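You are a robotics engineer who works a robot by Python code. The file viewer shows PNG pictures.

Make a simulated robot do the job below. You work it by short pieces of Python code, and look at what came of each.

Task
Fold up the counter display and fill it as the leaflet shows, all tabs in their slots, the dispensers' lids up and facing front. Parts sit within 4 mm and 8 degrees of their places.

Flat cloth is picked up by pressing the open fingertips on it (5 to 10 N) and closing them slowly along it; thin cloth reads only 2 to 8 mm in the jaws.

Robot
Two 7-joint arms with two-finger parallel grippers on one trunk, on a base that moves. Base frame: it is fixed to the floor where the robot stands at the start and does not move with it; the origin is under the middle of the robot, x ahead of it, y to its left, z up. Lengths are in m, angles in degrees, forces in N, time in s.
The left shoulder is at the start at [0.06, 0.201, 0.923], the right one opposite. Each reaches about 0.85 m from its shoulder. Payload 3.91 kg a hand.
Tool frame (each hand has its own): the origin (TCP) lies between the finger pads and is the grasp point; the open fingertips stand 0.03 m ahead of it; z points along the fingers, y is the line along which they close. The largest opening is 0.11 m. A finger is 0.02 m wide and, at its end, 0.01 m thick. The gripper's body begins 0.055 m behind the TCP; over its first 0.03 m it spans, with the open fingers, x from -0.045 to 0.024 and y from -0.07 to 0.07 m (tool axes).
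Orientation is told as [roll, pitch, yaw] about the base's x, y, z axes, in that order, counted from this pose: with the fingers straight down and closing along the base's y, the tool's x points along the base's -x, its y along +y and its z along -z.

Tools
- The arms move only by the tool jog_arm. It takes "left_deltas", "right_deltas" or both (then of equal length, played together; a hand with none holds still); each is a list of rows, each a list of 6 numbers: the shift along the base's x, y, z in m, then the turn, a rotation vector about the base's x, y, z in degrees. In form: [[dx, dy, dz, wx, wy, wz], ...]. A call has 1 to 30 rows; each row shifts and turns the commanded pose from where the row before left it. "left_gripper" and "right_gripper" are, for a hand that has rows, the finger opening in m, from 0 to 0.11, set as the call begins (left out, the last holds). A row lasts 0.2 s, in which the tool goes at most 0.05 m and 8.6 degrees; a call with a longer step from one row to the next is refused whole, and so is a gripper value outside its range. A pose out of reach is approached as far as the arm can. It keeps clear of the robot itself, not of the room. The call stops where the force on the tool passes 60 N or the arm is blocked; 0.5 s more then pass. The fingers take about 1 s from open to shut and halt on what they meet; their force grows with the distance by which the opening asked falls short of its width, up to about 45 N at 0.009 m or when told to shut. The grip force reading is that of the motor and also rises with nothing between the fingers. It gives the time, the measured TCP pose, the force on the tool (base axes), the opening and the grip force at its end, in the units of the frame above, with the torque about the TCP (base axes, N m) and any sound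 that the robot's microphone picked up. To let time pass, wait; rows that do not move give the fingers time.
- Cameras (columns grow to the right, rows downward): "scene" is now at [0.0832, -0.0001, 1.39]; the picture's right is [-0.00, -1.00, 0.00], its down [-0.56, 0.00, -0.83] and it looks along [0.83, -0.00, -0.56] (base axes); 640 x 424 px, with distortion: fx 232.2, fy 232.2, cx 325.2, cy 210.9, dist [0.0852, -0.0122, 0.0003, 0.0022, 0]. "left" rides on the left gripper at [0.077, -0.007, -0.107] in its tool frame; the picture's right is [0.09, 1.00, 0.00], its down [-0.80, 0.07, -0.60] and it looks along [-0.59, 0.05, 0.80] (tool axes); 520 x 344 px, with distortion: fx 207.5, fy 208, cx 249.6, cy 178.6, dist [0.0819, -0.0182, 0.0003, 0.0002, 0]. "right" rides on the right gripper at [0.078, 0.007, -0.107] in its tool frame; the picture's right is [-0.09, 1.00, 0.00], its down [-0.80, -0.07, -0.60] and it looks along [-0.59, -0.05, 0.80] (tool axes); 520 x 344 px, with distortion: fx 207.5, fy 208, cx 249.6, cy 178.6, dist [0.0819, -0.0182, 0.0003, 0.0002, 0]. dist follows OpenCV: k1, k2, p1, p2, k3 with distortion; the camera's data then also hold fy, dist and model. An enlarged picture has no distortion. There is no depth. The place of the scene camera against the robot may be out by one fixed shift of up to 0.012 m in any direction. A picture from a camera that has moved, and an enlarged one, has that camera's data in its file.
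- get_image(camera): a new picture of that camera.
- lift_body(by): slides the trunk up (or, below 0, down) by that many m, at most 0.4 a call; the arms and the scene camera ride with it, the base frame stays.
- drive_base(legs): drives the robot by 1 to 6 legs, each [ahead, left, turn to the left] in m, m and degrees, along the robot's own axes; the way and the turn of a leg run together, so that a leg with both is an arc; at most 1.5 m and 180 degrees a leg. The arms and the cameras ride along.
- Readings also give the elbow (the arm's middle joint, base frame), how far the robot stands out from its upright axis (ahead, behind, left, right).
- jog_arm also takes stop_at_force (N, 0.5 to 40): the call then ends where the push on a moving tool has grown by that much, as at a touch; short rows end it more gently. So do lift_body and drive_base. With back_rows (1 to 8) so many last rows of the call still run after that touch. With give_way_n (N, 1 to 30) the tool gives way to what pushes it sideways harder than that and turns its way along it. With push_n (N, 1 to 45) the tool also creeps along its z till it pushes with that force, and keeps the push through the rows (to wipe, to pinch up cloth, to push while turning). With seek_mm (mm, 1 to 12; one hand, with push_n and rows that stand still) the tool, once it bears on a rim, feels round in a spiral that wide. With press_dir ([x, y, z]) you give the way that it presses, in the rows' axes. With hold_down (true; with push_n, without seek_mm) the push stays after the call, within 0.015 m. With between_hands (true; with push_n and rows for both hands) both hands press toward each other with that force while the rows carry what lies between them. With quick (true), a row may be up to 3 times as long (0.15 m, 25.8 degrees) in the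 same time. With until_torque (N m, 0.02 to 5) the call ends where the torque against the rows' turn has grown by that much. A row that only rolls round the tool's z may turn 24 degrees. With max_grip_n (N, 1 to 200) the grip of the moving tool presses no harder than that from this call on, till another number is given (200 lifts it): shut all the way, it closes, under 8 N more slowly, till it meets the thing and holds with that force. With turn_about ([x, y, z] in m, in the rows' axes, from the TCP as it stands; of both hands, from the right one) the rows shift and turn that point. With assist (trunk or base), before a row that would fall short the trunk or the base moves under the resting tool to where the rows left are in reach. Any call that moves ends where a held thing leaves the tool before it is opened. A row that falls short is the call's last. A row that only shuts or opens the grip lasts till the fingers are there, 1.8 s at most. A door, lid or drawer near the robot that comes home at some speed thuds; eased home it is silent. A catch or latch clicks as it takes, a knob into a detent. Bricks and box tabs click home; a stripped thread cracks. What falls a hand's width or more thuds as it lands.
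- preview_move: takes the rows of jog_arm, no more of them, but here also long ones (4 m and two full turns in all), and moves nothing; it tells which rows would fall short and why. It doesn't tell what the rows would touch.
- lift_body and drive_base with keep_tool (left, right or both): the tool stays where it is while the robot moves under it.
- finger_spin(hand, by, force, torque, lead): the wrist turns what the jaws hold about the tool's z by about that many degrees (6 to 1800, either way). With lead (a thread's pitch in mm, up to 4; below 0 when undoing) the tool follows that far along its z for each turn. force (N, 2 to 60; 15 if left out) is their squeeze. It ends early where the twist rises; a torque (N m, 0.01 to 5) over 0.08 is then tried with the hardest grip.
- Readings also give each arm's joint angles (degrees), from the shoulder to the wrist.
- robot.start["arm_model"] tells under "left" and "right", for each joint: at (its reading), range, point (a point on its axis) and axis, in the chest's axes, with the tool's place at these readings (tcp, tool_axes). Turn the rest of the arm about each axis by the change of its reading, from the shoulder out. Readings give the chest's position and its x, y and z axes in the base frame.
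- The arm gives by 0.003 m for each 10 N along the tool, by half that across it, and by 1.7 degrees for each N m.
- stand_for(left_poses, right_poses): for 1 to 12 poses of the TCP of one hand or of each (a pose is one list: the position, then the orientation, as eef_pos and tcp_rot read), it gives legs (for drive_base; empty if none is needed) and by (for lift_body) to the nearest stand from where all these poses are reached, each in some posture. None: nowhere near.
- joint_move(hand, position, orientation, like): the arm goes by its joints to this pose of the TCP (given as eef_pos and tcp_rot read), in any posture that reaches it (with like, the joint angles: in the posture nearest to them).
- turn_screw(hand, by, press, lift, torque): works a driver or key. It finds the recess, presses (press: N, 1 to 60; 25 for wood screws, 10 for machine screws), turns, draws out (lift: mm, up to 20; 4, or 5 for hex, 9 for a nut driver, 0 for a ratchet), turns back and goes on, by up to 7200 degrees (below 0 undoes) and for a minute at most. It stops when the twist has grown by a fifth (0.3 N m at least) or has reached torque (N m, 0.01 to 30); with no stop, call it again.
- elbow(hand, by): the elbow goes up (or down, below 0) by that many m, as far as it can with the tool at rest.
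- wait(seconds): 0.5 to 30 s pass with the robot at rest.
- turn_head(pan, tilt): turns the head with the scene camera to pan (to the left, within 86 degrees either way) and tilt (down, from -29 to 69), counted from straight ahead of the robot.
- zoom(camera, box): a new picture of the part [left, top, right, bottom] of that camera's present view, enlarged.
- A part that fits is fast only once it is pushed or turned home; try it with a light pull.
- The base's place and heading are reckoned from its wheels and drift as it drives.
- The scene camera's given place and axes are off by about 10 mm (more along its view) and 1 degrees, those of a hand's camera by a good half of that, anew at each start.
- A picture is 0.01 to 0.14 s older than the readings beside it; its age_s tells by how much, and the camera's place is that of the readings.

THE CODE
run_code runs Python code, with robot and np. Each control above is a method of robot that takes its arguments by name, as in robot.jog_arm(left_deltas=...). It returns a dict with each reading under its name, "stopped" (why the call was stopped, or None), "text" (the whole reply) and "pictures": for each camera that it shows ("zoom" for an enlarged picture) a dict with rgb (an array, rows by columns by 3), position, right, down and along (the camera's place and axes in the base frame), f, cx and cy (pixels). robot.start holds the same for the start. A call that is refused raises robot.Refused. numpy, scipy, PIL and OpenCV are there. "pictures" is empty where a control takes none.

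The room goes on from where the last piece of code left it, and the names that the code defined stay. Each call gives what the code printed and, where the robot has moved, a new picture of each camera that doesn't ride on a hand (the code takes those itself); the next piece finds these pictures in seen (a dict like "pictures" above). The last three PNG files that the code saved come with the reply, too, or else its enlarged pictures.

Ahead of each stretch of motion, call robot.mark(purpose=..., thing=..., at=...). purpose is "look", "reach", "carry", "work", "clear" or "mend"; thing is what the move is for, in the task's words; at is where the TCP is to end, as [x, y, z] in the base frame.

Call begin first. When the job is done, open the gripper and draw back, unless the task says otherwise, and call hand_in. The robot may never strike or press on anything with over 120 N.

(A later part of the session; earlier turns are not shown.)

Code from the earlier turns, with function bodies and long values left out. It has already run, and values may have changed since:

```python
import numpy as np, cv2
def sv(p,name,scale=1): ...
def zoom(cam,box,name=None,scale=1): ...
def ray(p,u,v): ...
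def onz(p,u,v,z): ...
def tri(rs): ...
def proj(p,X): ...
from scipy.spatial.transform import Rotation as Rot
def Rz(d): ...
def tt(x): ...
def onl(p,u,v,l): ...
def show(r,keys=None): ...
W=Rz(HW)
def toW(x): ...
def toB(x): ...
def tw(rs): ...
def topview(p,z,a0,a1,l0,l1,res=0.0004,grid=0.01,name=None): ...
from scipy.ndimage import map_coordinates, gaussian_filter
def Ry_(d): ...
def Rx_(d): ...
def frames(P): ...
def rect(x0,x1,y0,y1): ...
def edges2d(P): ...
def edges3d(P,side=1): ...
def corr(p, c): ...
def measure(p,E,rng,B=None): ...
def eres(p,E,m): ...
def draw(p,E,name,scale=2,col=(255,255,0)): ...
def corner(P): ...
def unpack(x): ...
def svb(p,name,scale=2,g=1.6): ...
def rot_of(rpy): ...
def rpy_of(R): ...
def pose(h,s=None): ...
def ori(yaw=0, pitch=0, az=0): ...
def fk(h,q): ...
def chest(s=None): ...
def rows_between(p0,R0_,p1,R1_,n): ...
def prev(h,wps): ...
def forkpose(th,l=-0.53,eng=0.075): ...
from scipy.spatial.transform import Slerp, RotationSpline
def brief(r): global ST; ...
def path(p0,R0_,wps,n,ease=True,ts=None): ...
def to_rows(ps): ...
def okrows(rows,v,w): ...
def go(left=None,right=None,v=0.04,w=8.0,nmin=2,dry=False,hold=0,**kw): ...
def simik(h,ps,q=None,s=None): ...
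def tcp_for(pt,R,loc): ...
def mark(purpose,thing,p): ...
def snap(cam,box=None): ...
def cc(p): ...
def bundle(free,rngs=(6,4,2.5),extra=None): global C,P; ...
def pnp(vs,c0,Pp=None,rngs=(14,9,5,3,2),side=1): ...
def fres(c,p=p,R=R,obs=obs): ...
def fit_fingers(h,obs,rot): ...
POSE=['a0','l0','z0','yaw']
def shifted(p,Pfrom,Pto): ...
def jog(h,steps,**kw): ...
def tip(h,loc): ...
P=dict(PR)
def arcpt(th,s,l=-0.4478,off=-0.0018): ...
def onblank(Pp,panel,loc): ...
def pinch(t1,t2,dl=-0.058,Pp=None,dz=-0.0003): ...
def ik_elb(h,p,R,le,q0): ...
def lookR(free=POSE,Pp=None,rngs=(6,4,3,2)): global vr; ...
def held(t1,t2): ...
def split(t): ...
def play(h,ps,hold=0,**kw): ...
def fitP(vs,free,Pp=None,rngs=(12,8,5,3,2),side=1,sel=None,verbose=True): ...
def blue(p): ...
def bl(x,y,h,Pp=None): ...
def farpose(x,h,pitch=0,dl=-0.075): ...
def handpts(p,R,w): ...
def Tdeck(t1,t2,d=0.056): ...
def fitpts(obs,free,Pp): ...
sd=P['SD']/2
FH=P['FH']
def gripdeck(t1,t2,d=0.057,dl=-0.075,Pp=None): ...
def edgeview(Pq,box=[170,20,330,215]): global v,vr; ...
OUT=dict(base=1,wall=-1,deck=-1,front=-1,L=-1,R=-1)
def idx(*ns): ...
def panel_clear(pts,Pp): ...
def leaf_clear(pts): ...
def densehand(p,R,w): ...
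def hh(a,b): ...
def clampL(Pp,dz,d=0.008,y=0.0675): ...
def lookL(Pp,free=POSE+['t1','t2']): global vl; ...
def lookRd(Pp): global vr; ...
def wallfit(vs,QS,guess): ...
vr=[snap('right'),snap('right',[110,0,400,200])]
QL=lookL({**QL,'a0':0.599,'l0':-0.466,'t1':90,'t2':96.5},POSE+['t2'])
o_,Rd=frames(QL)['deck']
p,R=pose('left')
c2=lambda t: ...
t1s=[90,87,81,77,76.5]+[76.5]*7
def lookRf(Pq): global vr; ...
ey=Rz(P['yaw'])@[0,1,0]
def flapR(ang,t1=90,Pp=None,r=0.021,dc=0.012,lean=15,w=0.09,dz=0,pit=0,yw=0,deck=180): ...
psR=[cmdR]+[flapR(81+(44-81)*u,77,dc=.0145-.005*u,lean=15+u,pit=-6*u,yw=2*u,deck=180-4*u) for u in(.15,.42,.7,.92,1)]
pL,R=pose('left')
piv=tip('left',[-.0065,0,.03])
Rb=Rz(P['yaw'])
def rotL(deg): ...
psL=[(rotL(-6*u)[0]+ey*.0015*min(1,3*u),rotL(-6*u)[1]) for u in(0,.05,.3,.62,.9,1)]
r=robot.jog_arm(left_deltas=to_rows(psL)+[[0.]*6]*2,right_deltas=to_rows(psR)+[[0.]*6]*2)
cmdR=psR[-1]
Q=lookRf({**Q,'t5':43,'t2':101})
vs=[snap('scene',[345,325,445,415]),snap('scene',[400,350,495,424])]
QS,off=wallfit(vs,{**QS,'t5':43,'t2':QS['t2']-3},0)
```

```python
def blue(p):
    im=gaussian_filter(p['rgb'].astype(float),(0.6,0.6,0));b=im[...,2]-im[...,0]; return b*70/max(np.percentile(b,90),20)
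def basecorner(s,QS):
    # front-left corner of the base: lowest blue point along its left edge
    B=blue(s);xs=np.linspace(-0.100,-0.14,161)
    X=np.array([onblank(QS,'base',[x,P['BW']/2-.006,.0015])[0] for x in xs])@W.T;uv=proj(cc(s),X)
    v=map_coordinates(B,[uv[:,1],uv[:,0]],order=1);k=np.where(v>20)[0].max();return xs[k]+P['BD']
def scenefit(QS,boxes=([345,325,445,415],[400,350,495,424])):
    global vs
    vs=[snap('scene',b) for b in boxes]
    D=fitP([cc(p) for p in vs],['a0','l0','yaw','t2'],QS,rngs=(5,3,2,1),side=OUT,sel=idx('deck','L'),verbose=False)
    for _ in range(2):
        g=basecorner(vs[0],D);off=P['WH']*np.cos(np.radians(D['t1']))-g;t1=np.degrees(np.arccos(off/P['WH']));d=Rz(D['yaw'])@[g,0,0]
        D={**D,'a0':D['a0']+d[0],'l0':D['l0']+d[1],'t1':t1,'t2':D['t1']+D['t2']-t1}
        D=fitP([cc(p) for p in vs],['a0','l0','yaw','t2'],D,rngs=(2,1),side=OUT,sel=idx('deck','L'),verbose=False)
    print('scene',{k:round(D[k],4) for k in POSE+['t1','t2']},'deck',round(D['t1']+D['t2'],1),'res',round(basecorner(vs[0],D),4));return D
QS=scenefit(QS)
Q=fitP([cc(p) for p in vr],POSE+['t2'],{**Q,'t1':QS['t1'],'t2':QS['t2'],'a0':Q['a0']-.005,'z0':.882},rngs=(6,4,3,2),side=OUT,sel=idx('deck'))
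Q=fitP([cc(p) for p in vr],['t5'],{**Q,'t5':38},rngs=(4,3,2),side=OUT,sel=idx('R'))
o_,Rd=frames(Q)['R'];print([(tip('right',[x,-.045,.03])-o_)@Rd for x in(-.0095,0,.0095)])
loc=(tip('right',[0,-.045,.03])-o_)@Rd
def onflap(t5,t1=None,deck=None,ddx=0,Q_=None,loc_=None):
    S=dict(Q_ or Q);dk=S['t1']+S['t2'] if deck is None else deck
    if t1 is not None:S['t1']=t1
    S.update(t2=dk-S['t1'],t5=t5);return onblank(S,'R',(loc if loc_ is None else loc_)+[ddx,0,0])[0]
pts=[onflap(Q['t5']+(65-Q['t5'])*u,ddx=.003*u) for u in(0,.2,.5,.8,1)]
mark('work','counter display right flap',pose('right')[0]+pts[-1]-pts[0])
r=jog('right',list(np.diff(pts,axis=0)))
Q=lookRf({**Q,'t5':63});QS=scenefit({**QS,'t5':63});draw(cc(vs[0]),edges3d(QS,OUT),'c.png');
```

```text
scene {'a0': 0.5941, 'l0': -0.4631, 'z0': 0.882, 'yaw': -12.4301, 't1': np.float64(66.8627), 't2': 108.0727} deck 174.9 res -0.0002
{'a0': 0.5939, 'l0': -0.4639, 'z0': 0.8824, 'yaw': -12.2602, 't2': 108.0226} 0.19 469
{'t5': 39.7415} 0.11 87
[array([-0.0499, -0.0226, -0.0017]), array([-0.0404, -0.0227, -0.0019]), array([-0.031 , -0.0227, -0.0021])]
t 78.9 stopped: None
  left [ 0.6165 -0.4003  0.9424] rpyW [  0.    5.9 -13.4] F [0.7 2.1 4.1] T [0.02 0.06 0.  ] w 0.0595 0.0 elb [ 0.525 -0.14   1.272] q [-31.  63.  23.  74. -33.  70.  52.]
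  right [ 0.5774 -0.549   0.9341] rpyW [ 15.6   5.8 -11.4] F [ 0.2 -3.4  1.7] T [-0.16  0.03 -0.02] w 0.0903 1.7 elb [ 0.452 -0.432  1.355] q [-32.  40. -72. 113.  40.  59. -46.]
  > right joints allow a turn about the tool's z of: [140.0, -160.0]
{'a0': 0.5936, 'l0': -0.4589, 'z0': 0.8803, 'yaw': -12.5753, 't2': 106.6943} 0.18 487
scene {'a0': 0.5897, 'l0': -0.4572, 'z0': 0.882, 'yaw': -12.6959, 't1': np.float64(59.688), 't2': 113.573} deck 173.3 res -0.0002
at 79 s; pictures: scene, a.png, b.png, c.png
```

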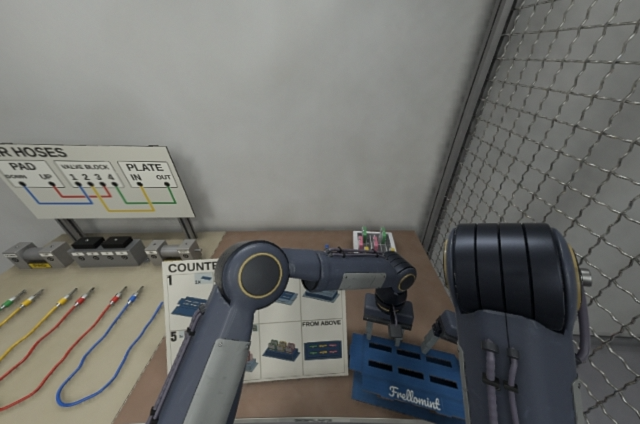

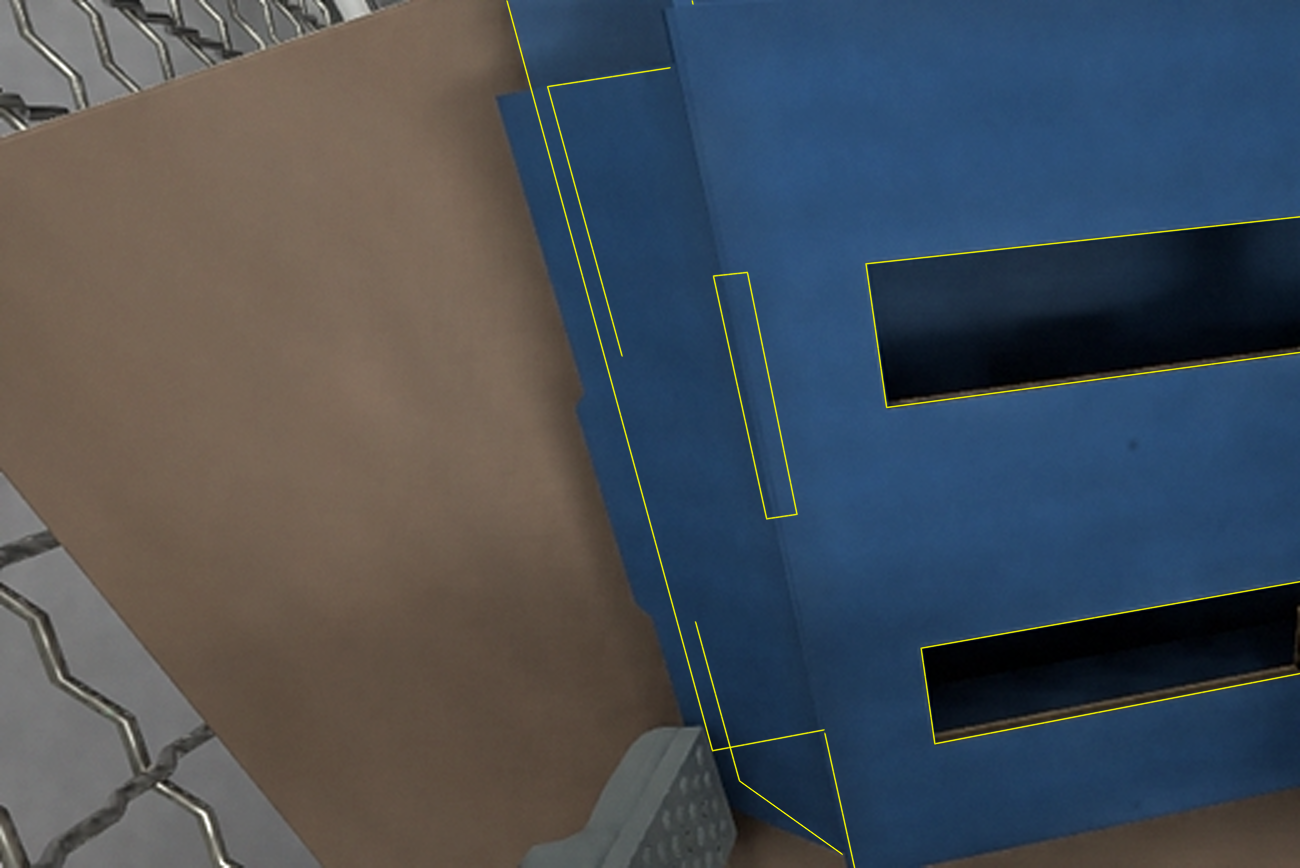

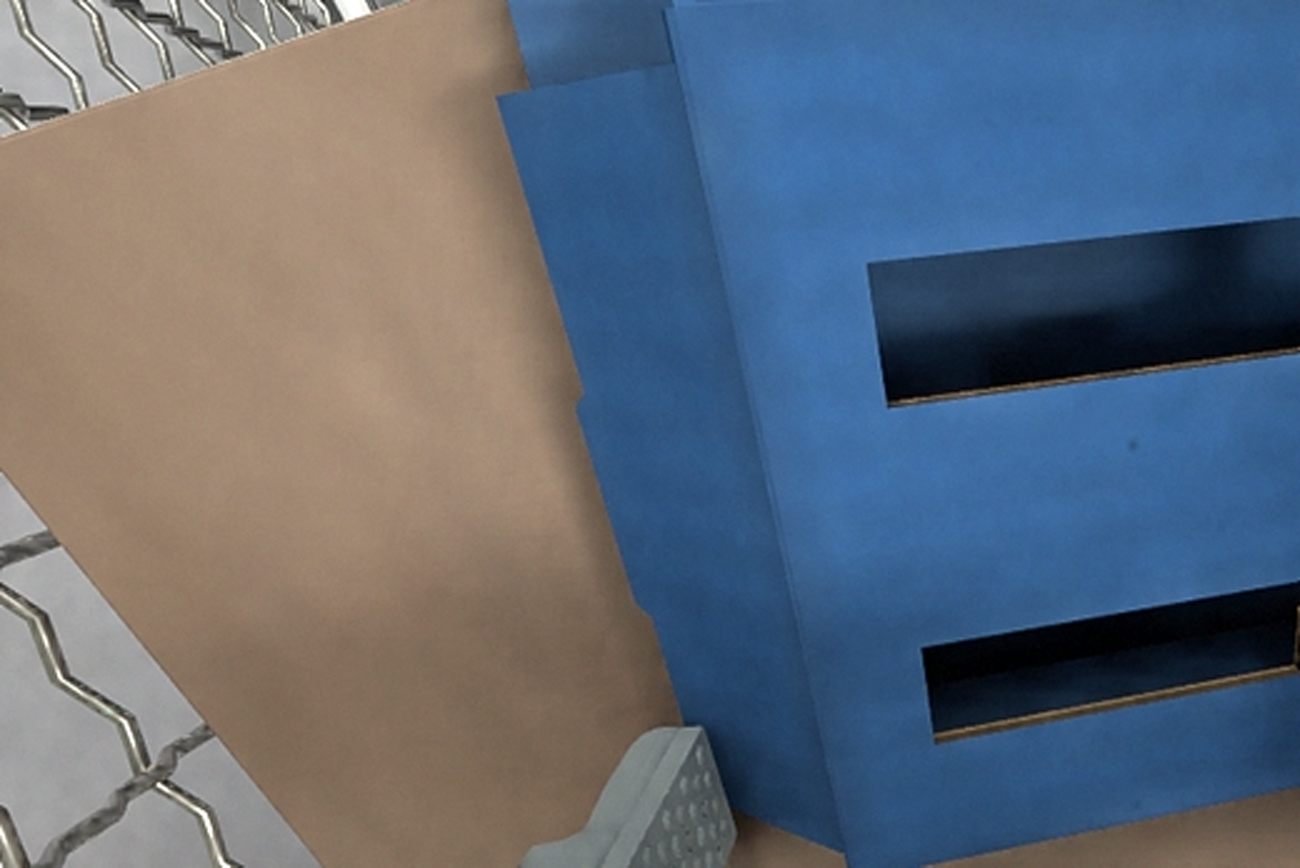

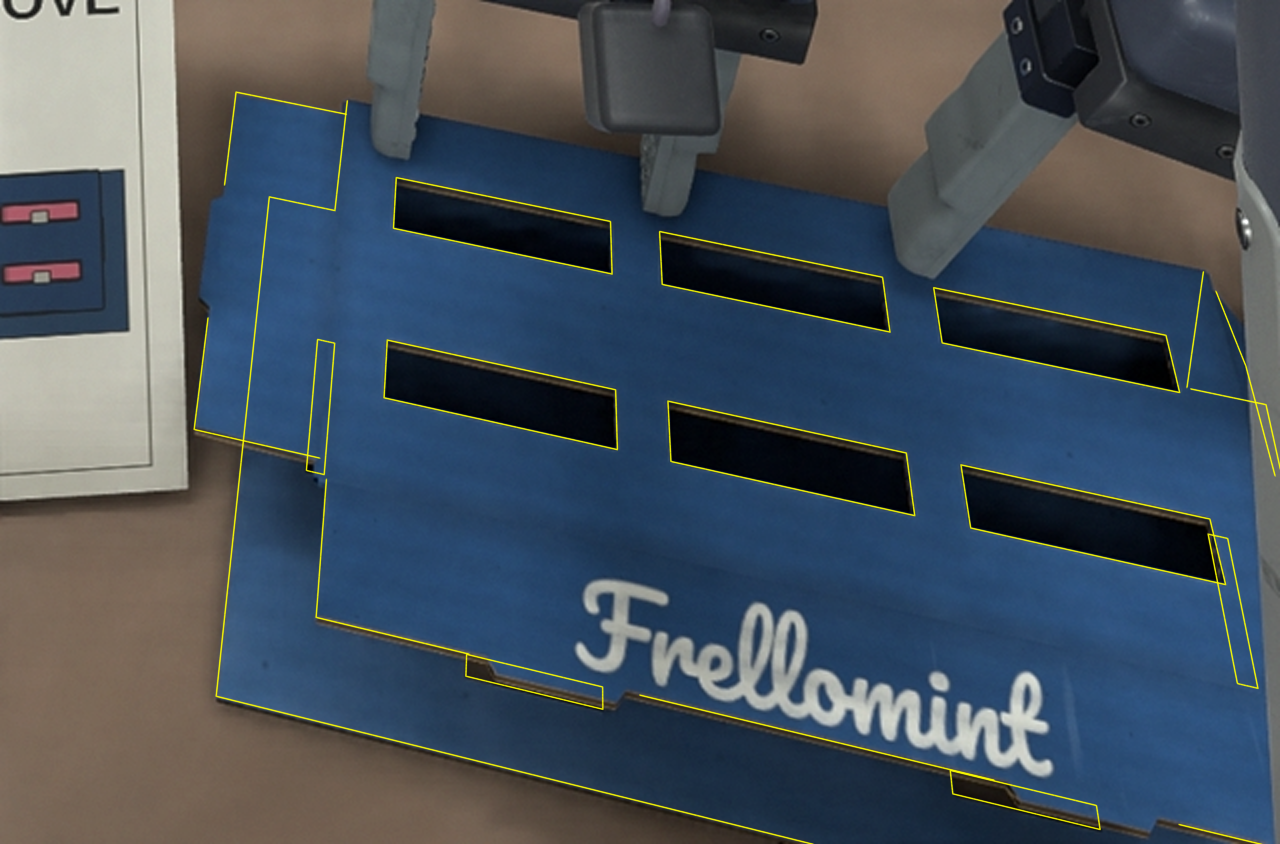

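```python
Q=fitP([cc(p) for p in vr],POSE+['t2'],{**Q,'t1':QS['t1'],'t2':QS['t2'],'a0':Q['a0']-.003,'z0':.882},rngs=(6,4,3,2),side=OUT,sel=idx('deck'))
Q=fitP([cc(p) for p in vr],['t5'],{**Q,'t5':50},rngs=(4,3,2),side=OUT,sel=idx('R'))
o_,Rd=frames(Q)['R'];loc=(tip('right',[0,-.045,.03])-o_)@Rd;print(loc)
P.update({k:Q[k] for k in POSE});ey=Rz(P['yaw'])@[0,1,0];ex=Rz(P['yaw'])@[1,0,0]
t10=Q['t1'];t50=Q['t5']
sched=[(0,t10,t50,173.3,0),(.0015,t10,46,173.3,0),(.005,t10,41,173.3,0),(.009,t10,38,173.3,0),(.0105,t10+1,38,173.3,0),(.0105,65,38,173.5,0),(.0105,70,38,174,0),(.0105,75,38,175,.0004),(.0105,80,38,176,.0012),(.0105,84,38,177,.0022),(.0105,87,38,178,.0034),(.0105,88,38,178,.0046)]
LP=[c2(t1)-ey*s-[0,0,e] for s,t1,t5,dk,e in sched]
RP=[onflap(t5,t1,dk)-ey*s*.8 for s,t1,t5,dk,e in sched]
def both(LP,RP,hold=0,**kw):
    f=lambda X:[[*map(float,toB(d)),0.,0.,0.] for d in np.diff(X,axis=0)]+[[0.]*6]*hold
    r=robot.jog_arm(left_deltas=f(LP),right_deltas=f(RP),**kw);brief(r);return r
mark('mend','counter display back wall',pose('left')[0]+LP[-1]-LP[0])
r=both(LP,RP)
QS=scenefit({**QS,'a0':QS['a0']-.004,'l0':QS['l0']-.007,'t1':82,'t2':97,'t5':38},boxes=([340,325,445,424],[400,350,495,424]));draw(cc(vs[0]),edges3d(QS,OUT),'c.png')
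Q=lookRf({**QS})
```

```text
{'a0': 0.5902, 'l0': -0.4582, 'z0': 0.8821, 'yaw': -12.5752, 't2': 113.8669} 0.18 487
{'t5': 50.6378} 0.09 78
[-0.0397 -0.023  -0.003 ]
t 81.4 stopped: None
  left [ 0.6021 -0.4088  0.9435] rpyW [ -0.1   5.6 -13.2] F [1.5 1.5 7.2] T [-0.04 -0.02 -0.02] w 0.0595 0.1 elb [ 0.523 -0.142  1.276] q [-32.  62.  24.  76. -34.  69.  55.]
  right [ 0.5612 -0.5555  0.94  ] rpyW [ 16.    6.  -11.5] F [0.1 0.1 1.2] T [-0.05 -0.02  0.06] w 0.0902 0.2 elb [ 0.443 -0.44   1.364] q [-32.  37. -74. 115.  38.  59. -47.]
  > left joints allow a turn about the tool's z of: [240.0, -170.0]
  > right joints allow a turn about the tool's z of: [140.0, -150.0]
scene {'a0': 0.5825, 'l0': -0.4591, 'z0': 0.882, 'yaw': -12.5959, 't1': np.float64(68.3461), 't2': 106.4832} deck 174.8 res -0.0002
{'a0': 0.5839, 'l0': -0.4603, 'z0': 0.8815, 'yaw': -12.4535, 't2': 106.5239} 0.16 443
at 81 s; pictures: scene, c.png, a.png, b.png
```

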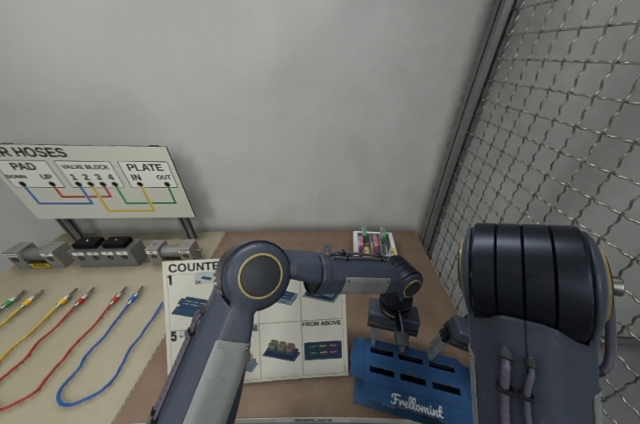

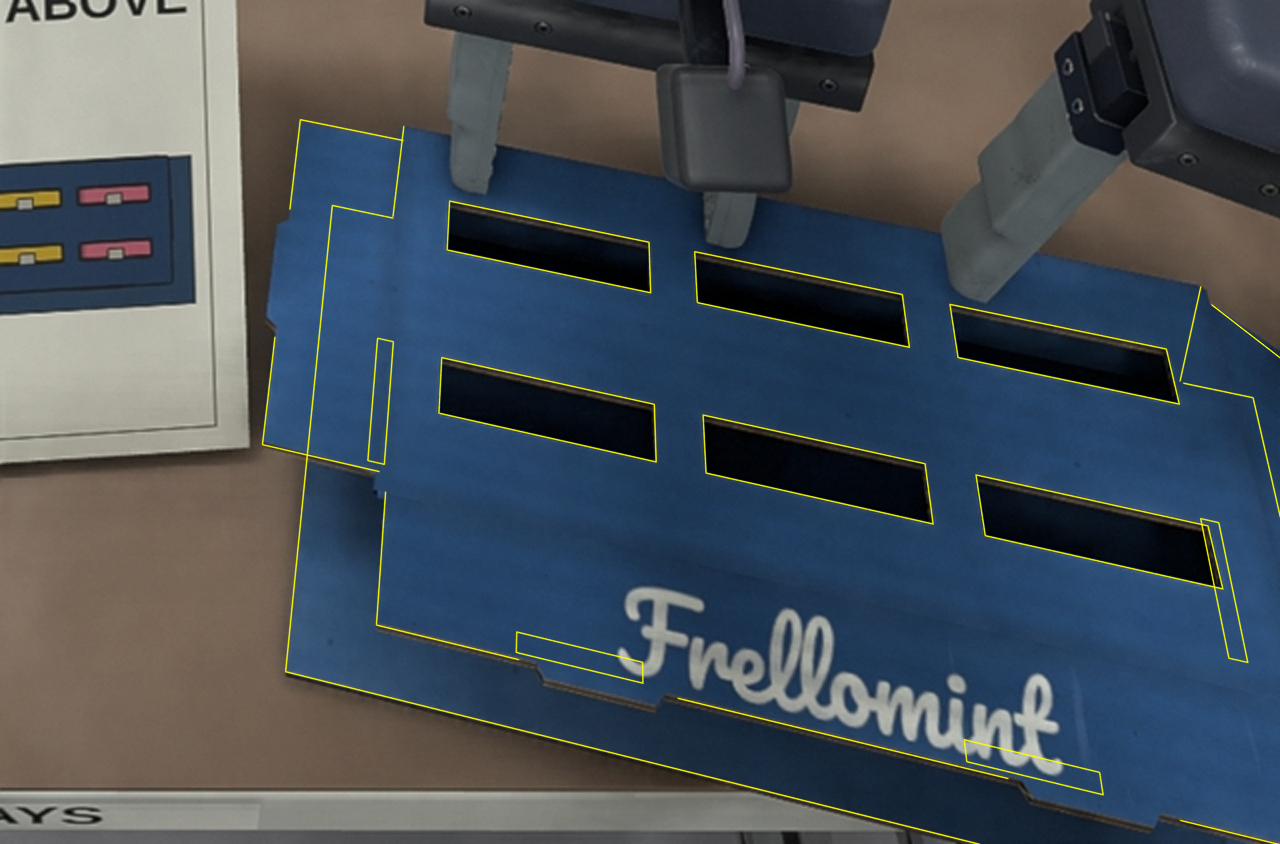

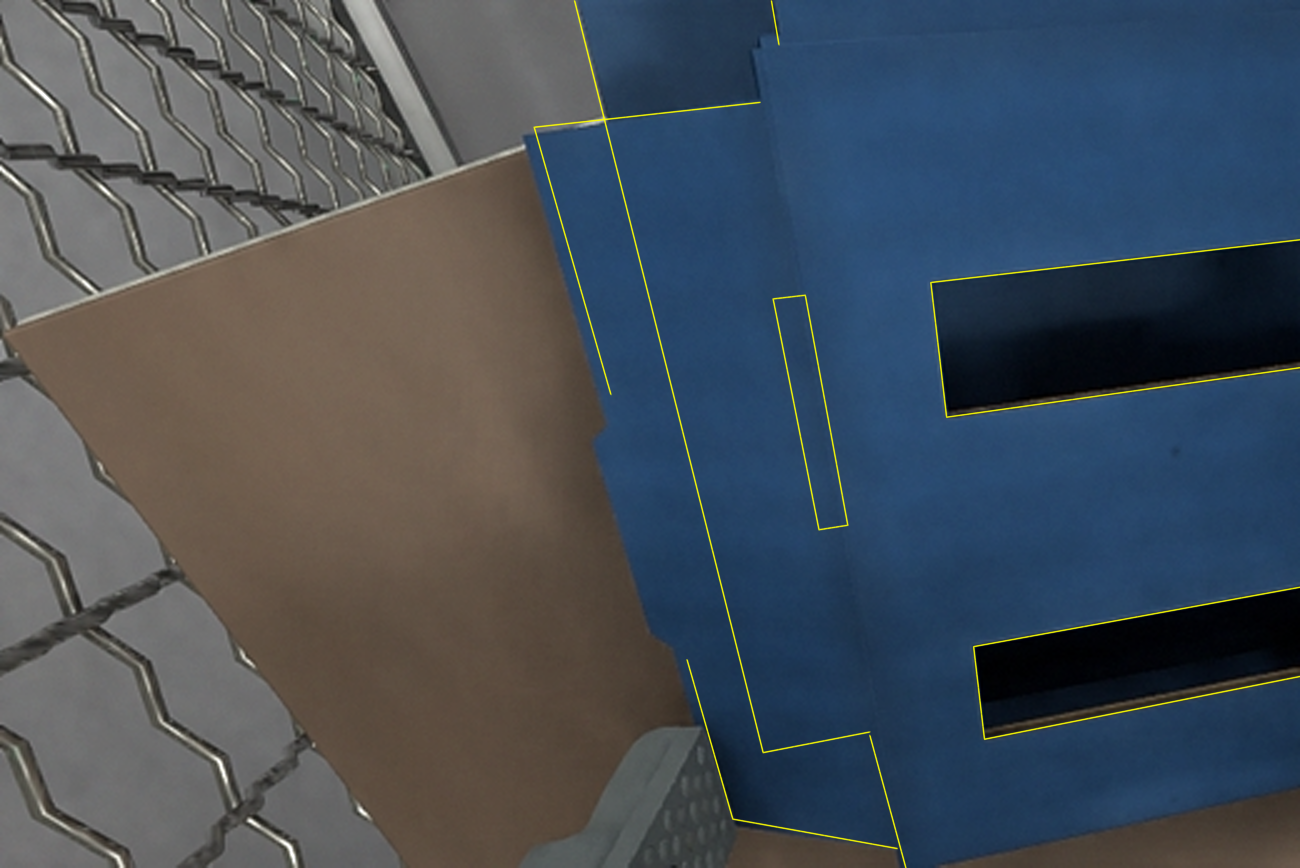

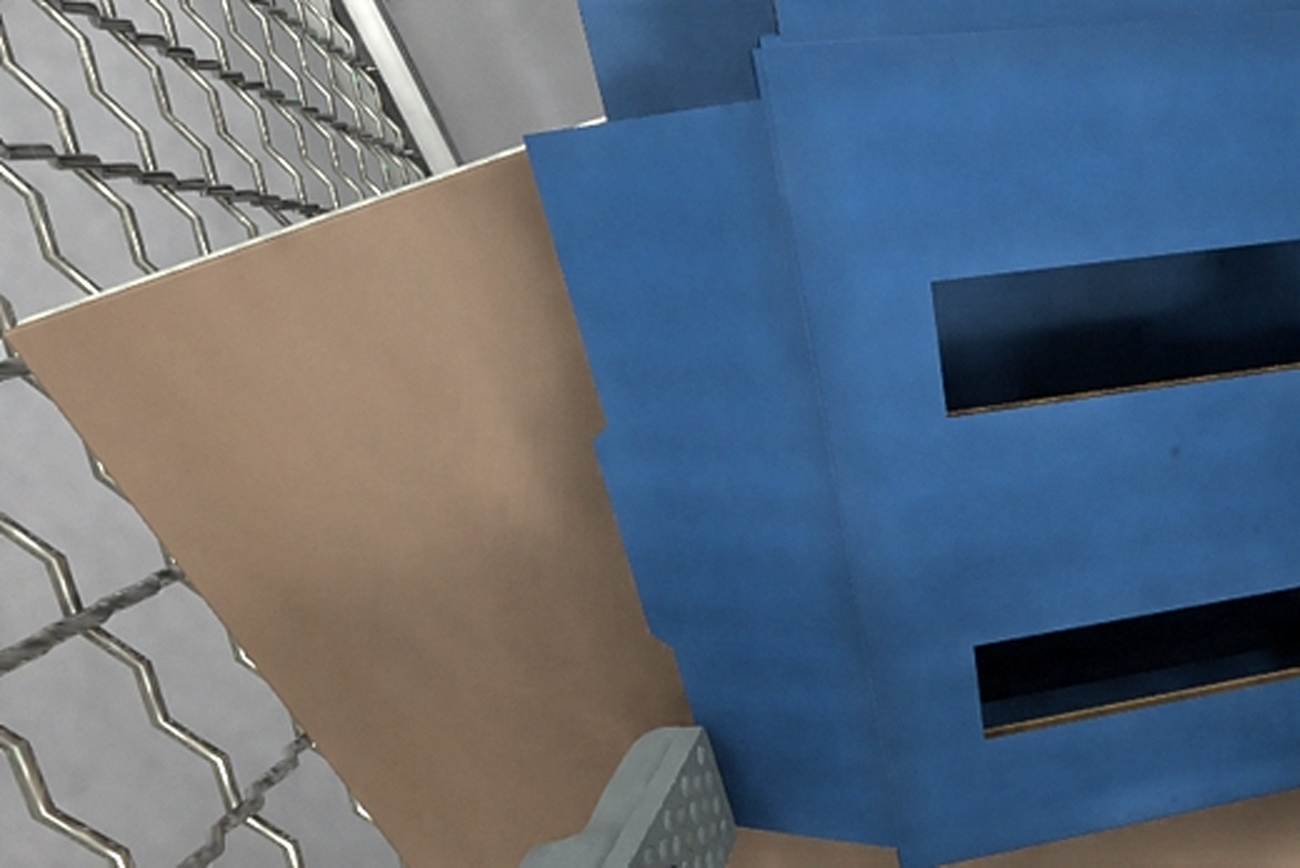

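```python
Q=fitP([cc(p) for p in vr],['t5'],{**Q,'t5':36},rngs=(4,3,2),side=OUT,sel=idx('R'))
o_,Rd=frames(Q)['R'];loc=(tip('right',[0,-.045,.03])-o_)@Rd;print(loc)
QL=lookL({**Q,'z0':.8825},POSE);o_,Rd=frames(QL)['deck'];print([(tip('left',[x,y,.03])-o_)@Rd for y in(-.03,.03) for x in(-.0095,.0095)])
P.update({k:Q[k] for k in POSE})
sched=[(68.35,0),(70,.0002),(74,.0006),(78,.0011),(81.5,.0016),(83,.002)]
LP=[c2(t1)-[0,0,e] for t1,e in sched];RP=[onflap(Q['t5'],t1) for t1,e in sched]
mark('work','counter display back wall',pose('left')[0]+LP[-1]-LP[0])
r=both(LP,RP)
SB=([340,325,445,424],[400,350,495,424])
QS=scenefit({**QS,'t1':80,'t2':96,'t5':36},boxes=SB);draw(cc(vs[0]),edges3d(QS,OUT),'c.png')
Q=lookRf({**QS})
```

```text
{'t5': 33.6086} 0.15 85
[-0.034  -0.0258 -0.0027]
{'a0': 0.5816, 'l0': -0.4613, 'z0': 0.8817, 'yaw': -12.7113} 0.18 426
[array([-0.0028,  0.0257, -0.0033]), array([ 0.0162,  0.0258, -0.0035]), array([-0.0033,  0.0856, -0.0033]), array([ 0.0157,  0.0858, -0.0034])]
t 82.7 stopped: None
  left [ 0.5945 -0.406   0.9428] rpyW [ -0.1   5.6 -13.2] F [ 3.1 -0.3  6.3] T [-0.04 -0.02  0.02] w 0.0595 0.0 elb [ 0.521 -0.141  1.277] q [-32.  62.  24.  78. -34.  68.  56.]
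  right [ 0.5547 -0.5538  0.9421] rpyW [ 16.    6.  -11.5] F [-0.3  0.3  0.2] T [-0.05  0.02  0.  ] w 0.0902 0.2 elb [ 0.436 -0.438  1.365] q [-34.  37. -76. 117.  38.  59. -48.]
  > left joints allow a turn about the tool's z of: [240.0, -170.0]
  > right joints allow a turn about the tool's z of: [130.0, -150.0]
scene {'a0': 0.5747, 'l0': -0.4576, 'z0': 0.882, 'yaw': -12.086, 't1': np.float64(66.6964), 't2': 107.9976} deck 174.7 res -0.0002
{'a0': 0.5761, 'l0': -0.4589, 'z0': 0.8816, 'yaw': -11.993, 't2': 107.9908} 0.18 442
at 83 s; pictures: scene, c.png, a.png, b.png
```

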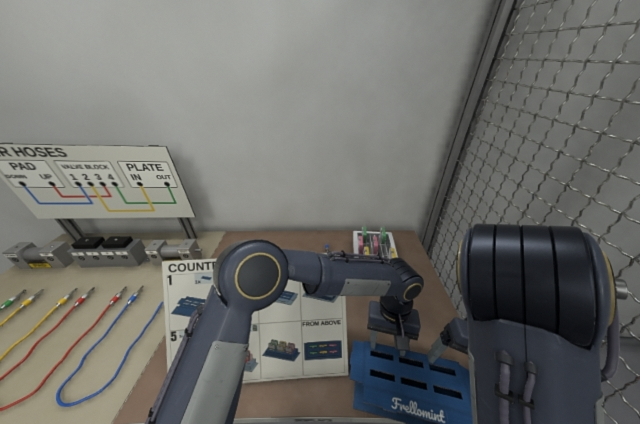

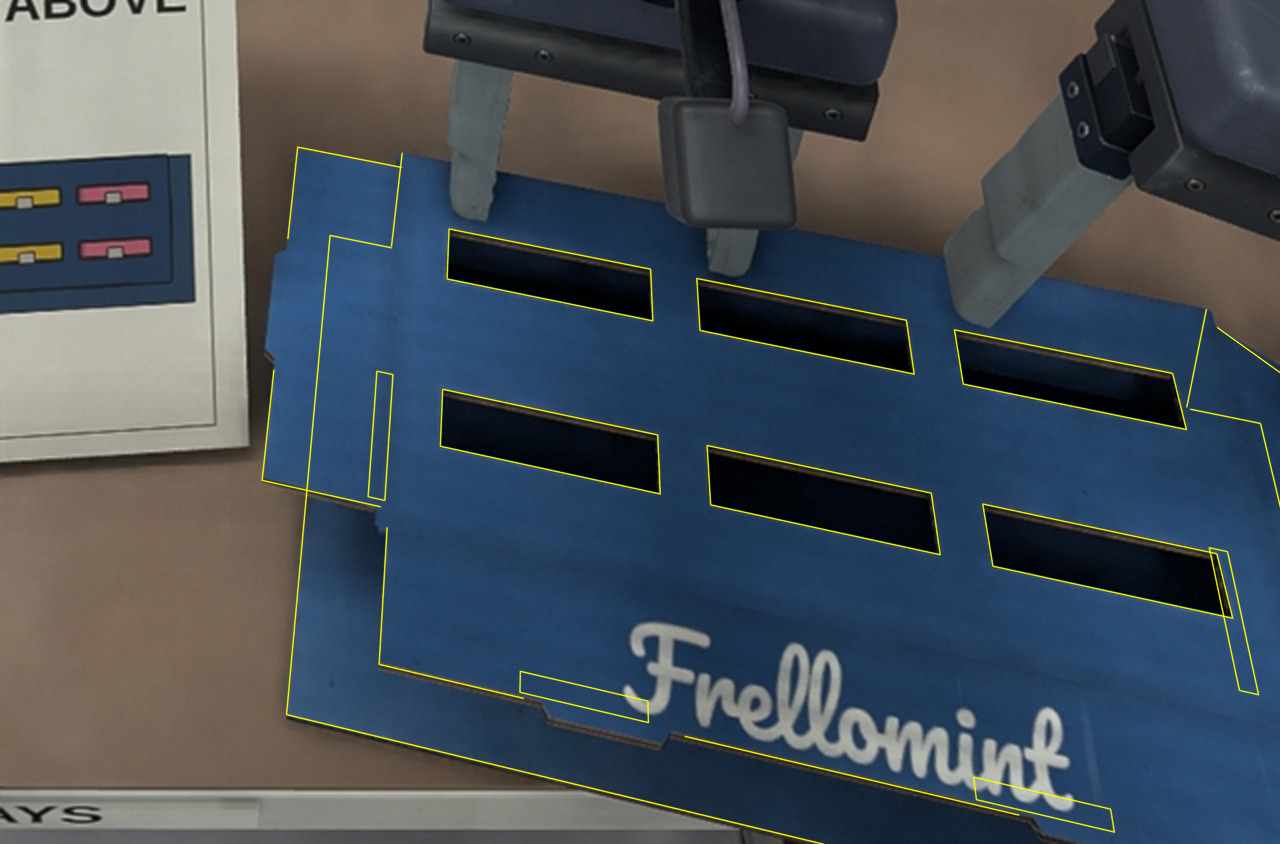

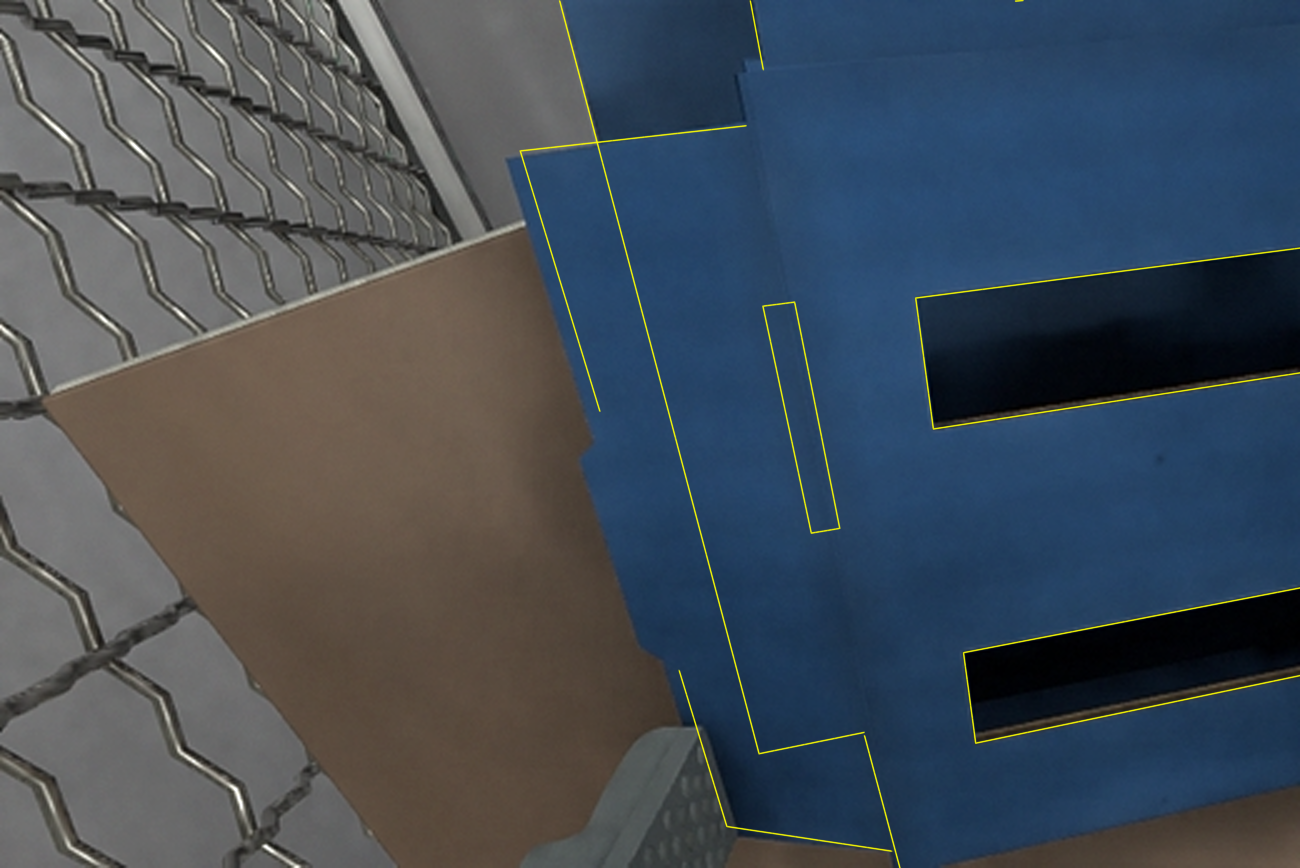

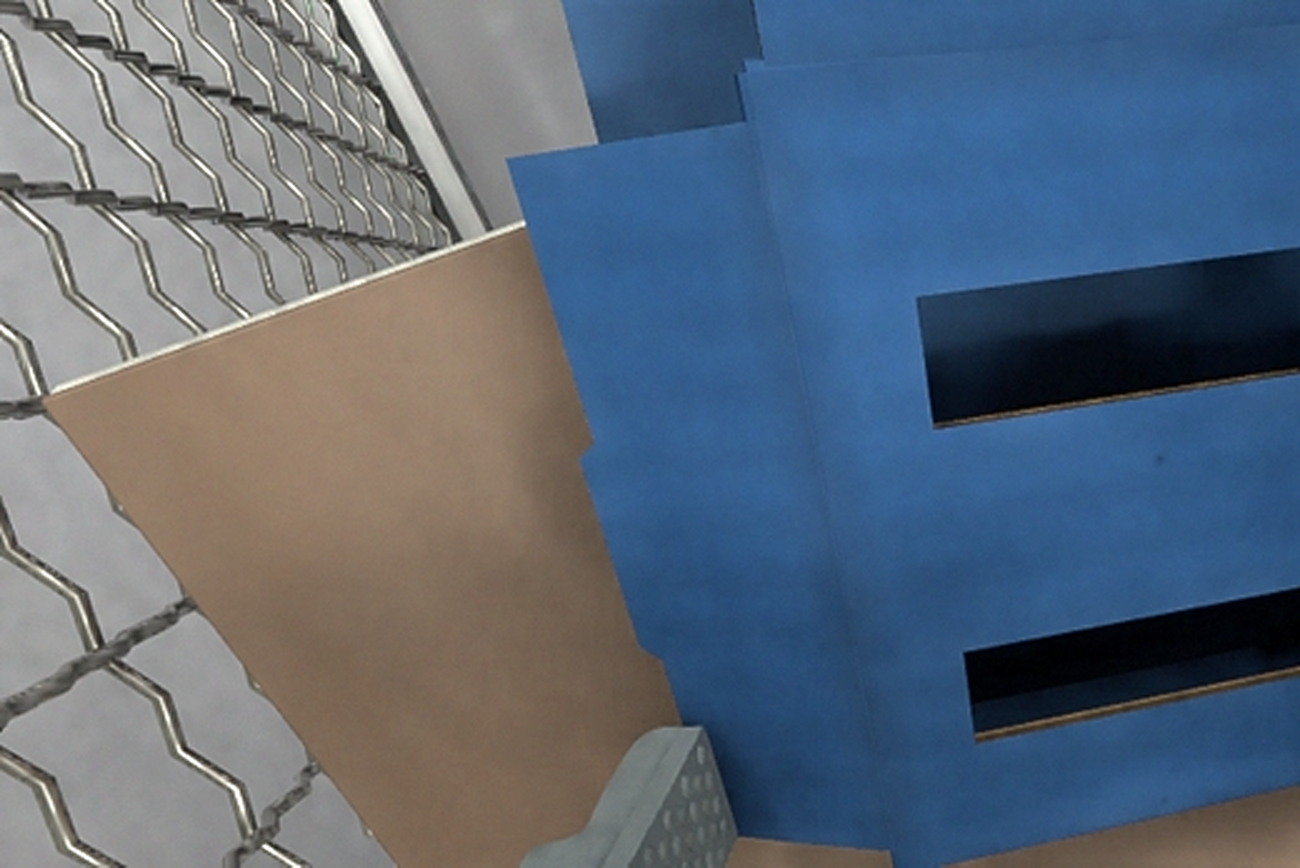

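```python
P.update({k:Q[k] for k in POSE+['t1','t2']});P['t5']=22
def pinchO(Pp,up,y=-0.073):
    x,R=onblank(Pp,'deck',[(Pp['h1']+Pp['h2'])/2,y,-.0015-up]);Rt=R@Ry_(180)@ori(90)
    return tcp_for(x,Rt,[0,0,.03]),Rt
p,R=pose('right');a=pinchO(P,0.008);print(a[0],rpy_of(a[1]))
sl=Slerp([0,1],Rot.from_matrix([R,a[1]]))
wr=[(p+[0,-0.003,0.026],sl(.08).as_matrix()),(a[0]+[0,-0.005,0.012],sl(.85).as_matrix()),a]
psR=path(p,R,wr,16,ts=np.array([0,.14,.87,1]));print(okrows(to_rows(psR),.05,8.6))
A_=densehand(*pose('left'),.06)
for i,(b,o) in enumerate(zip(psR,simik('right',psR))):
    B_=densehand(*b,.09 if i<4 else .0345);print(panel_clear(B_,P),hh(B_,A_),round(B_[:,1].min(),3),o[0].round(),o[1].round(3))
```

```text
[ 0.529  -0.5235  0.9531] [ 5.3128  0.     78.007 ]
True
('R', 0.0) 0.031 -0.676 [-34.  37. -76. 116.  38.  59. -48.] [ 0.439 -0.437  1.363]
('R', 0.0) 0.031 -0.676 [-34.  37. -76. 116.  37.  60. -48.] [ 0.437 -0.437  1.364]
('R', 0.0076) 0.03 -0.675 [-35.  36. -77. 116.  36.  61. -48.] [ 0.431 -0.437  1.367]
('R', 0.0189) 0.03 -0.673 [-37.  35. -79. 115.  33.  62. -49.] [ 0.422 -0.436  1.372]
('R', 0.0212) 0.029 -0.667 [-38.  34. -79. 114.  31.  63. -51.] [ 0.418 -0.437  1.375]
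('deck', 0.021) 0.026 -0.665 [-39.  33. -78. 114.  29.  62. -56.] [ 0.413 -0.439  1.377]
('deck', 0.0208) 0.023 -0.662 [-39.  32. -77. 115.  26.  60. -61.] [ 0.408 -0.441  1.38 ]
('deck', 0.0205) 0.023 -0.657 [-41.  31. -76. 116.  23.  59. -66.] [ 0.4   -0.443  1.383]
('deck', 0.02) 0.031 -0.65 [-43.  30. -75. 117.  20.  58. -70.] [ 0.392 -0.445  1.386]
('deck', 0.0195) 0.032 -0.644 [-44.  29. -75. 118.  17.  56. -75.] [ 0.384 -0.447  1.389]
('deck', 0.0193) 0.026 -0.644 [-46.  27. -74. 120.  14.  54. -79.] [ 0.375 -0.449  1.392]
('deck', 0.019) 0.023 -0.643 [-48.  26. -74. 121.  11.  52. -83.] [ 0.367 -0.452  1.395]
('deck', 0.0189) 0.022 -0.64 [-49.  25. -73. 122.   8.  51. -87.] [ 0.361 -0.455  1.397]
('deck', 0.0174) 0.019 -0.636 [-50.  24. -71. 123.   6.  49. -91.] [ 0.357 -0.457  1.398]
('deck', 0.0125) 0.015 -0.633 [-49.  24. -69. 124.   5.  47. -94.] [ 0.358 -0.458  1.397]
('deck', 0.009) 0.014 -0.63 [-49.  24. -68. 125.   4.  45. -97.] [ 0.36  -0.459  1.397]
('deck', 0.008) 0.014 -0.63 [-48.  24. -68. 125.   4.  45. -97.] [ 0.36  -0.459  1.397]
at 83 s; pictures: none, as the robot has not moved
```

```python
mark('mend','counter display deck',pinchO(P,-0.008)[0])
r=play('right',psR,right_gripper=0.0335)
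def lookRp(Pq,free=POSE):
    global vr
    vr=[snap('right'),snap('right',[170,110,330,220]),snap('right',[80,0,420,220])]
    return fitP([cc(p) for p in vr],free,Pq,rngs=(8,6,4,3,2),side=OUT,sel=idx('deck','front'))
Q=lookRp(P);draw(cc(vr[1]),edges3d(Q,OUT),'a.png');draw(cc(vr[0]),edges3d(Q,OUT),'b.png')
print(pinchO(Q,0.008)[0],pose('right')[0]);fitP([cc(p) for p in vr],['t5'],Q,rngs=(10,6,4,3,2),side=OUT,sel=idx('R'));
```

```text
t 86.2 stopped: None
  left [ 0.5941 -0.4075  0.9425] rpyW [ -0.1   5.6 -13.2] F [ 1.5 -0.9  6. ] T [ 0.02 -0.06  0.04] w 0.0595 0.0 elb [ 0.521 -0.14   1.277] q [-32.  62.  25.  78. -34.  68.  56.]
  right [ 0.5293 -0.5241  0.9538] rpyW [ 5.3  0.  78.2] F [0.4 0.1 0.4] T [ 0.    0.   -0.03] w 0.0338 0.2 elb [ 0.358 -0.46   1.397] q [-49.  24. -68. 125.   3.  45. -97.]
  > right joints allow a turn about the tool's z of: [170.0, -90.0]
{'a0': 0.5746, 'l0': -0.4578, 'z0': 0.8828, 'yaw': -11.8982} 0.19 265
[ 0.5276 -0.5225  0.9544] [ 0.5293 -0.5241  0.9538]
{'t5': 27.538} 0.17 59
at 86 s; pictures: scene, a.png, b.png
```

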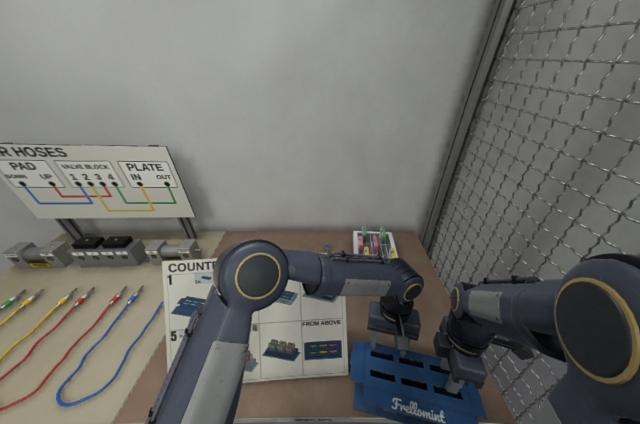

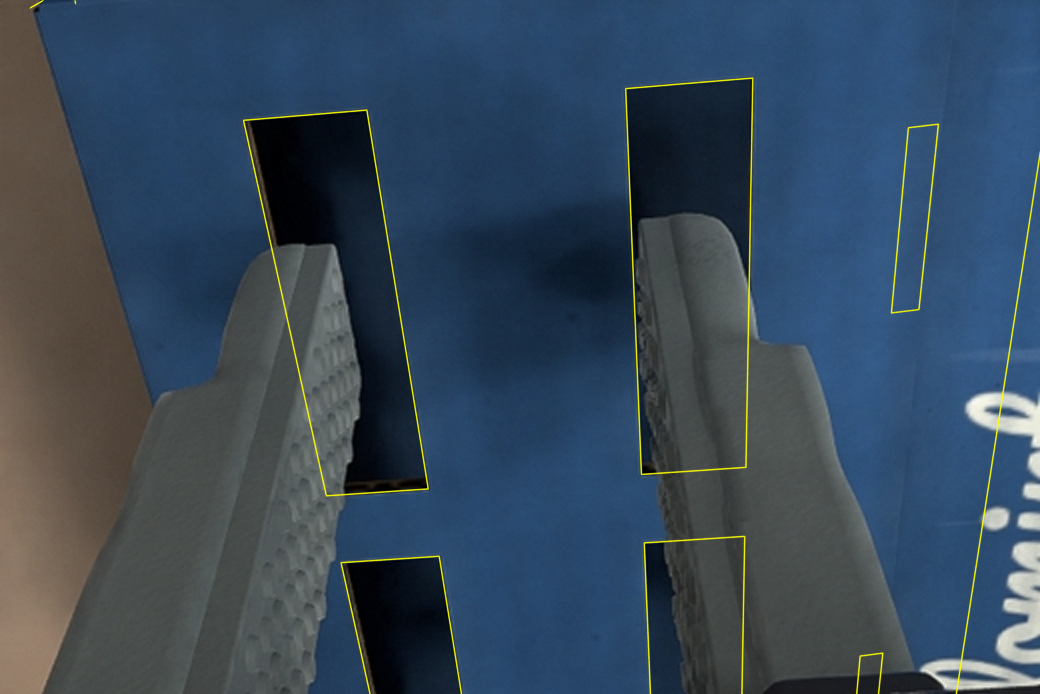

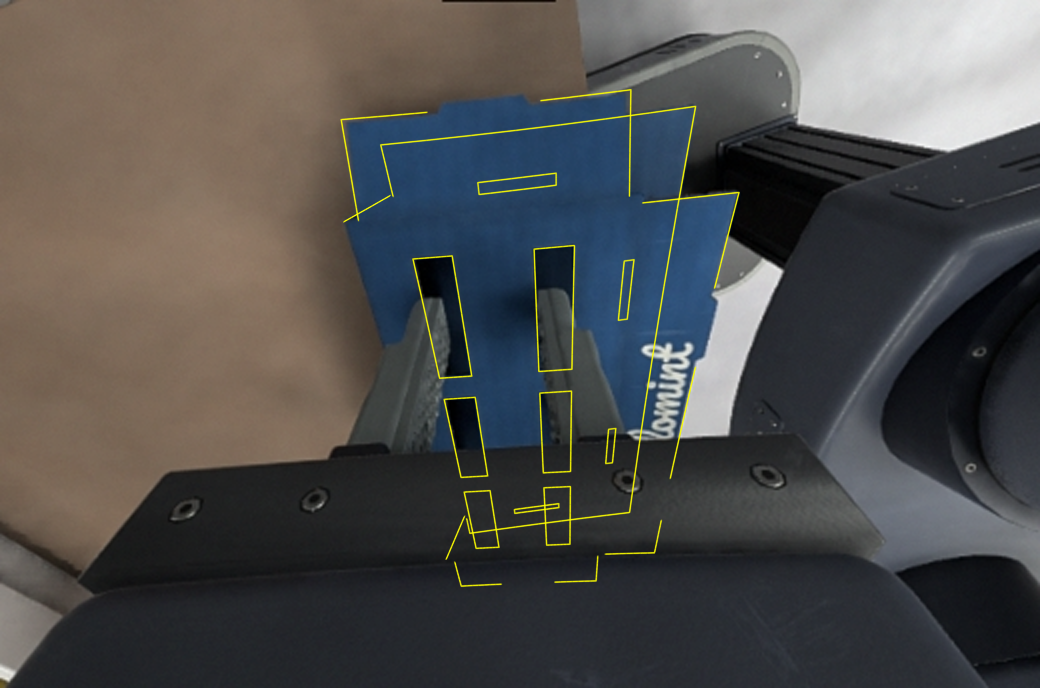

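```python
pts=[pose('right')[0]]+[pinchO(Q,u,y=-0.074)[0] for u in(0.006,0.002,-0.003,-0.007,-0.009)]
r=jog('right',list(np.diff(pts,axis=0)))
Q2=lookRp(Q,POSE+['t2']);print(pinchO(Q2,-0.009,y=-0.074)[0],pose('right')[0])
if abs(Q2['t2']-Q['t2'])<2.5:
    r=jog('right',[[0,0,0]],right_gripper=0.0,max_grip_n=35)
    Q2=lookRp(Q2,POSE+['t2'])
draw(cc(vr[1]),edges3d(Q2,OUT),'a.png');
```

```text
t 87.5 stopped: None
  left [ 0.594  -0.4076  0.9425] rpyW [ -0.1   5.6 -13.2] F [1.5 0.8 6. ] T [ 0.01 -0.04  0.05] w 0.0595 0.0 elb [ 0.521 -0.14   1.277] q [-32.  62.  25.  78. -34.  68.  56.]
  right [ 0.5254 -0.5231  0.9368] rpyW [ 5.3  0.  78.2] F [ 0.2  0.3 -1.1] T [-0.   -0.02  0.01] w 0.0338 0.0 elb [ 0.372 -0.459  1.392] q [-45.  26. -65. 126.   5.  41. -99.]
  > right joints allow a turn about the tool's z of: [180.0, -100.0]
{'a0': 0.575, 'l0': -0.4577, 'z0': 0.8822, 'yaw': -12.1817, 't2': 108.3068} 0.19 227
[ 0.5258 -0.5228  0.9365] [ 0.5254 -0.5231  0.9368]
t 88.7 stopped: None
  left [ 0.5939 -0.4076  0.9424] rpyW [ -0.1   5.7 -13.2] F [ 1.6 -0.   4.7] T [ 0.02 -0.02 -0.01] w 0.0595 0.0 elb [ 0.521 -0.14   1.277] q [-32.  62.  25.  78. -34.  68.  56.]
  right [ 0.5252 -0.5229  0.9373] rpyW [ 5.4 -0.1 78.1] F [-0.4 -1.  -0.2] T [-0.03  0.02 -0.02] w 0.0284 29.0 elb [ 0.372 -0.459  1.392] q [-44.  26. -65. 126.   5.  42. -99.]
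  > left_mean force: [1.28, 0.81, 5.62]
  > right_mean force: [0.07, 0.16, 0.08]
  > right joints allow a turn about the tool's z of: [180.0, -100.0]
{'a0': 0.5739, 'l0': -0.4583, 'z0': 0.882, 'yaw': -12.0801, 't2': 108.0264} 0.18 228
at 89 s; pictures: scene, a.png
```

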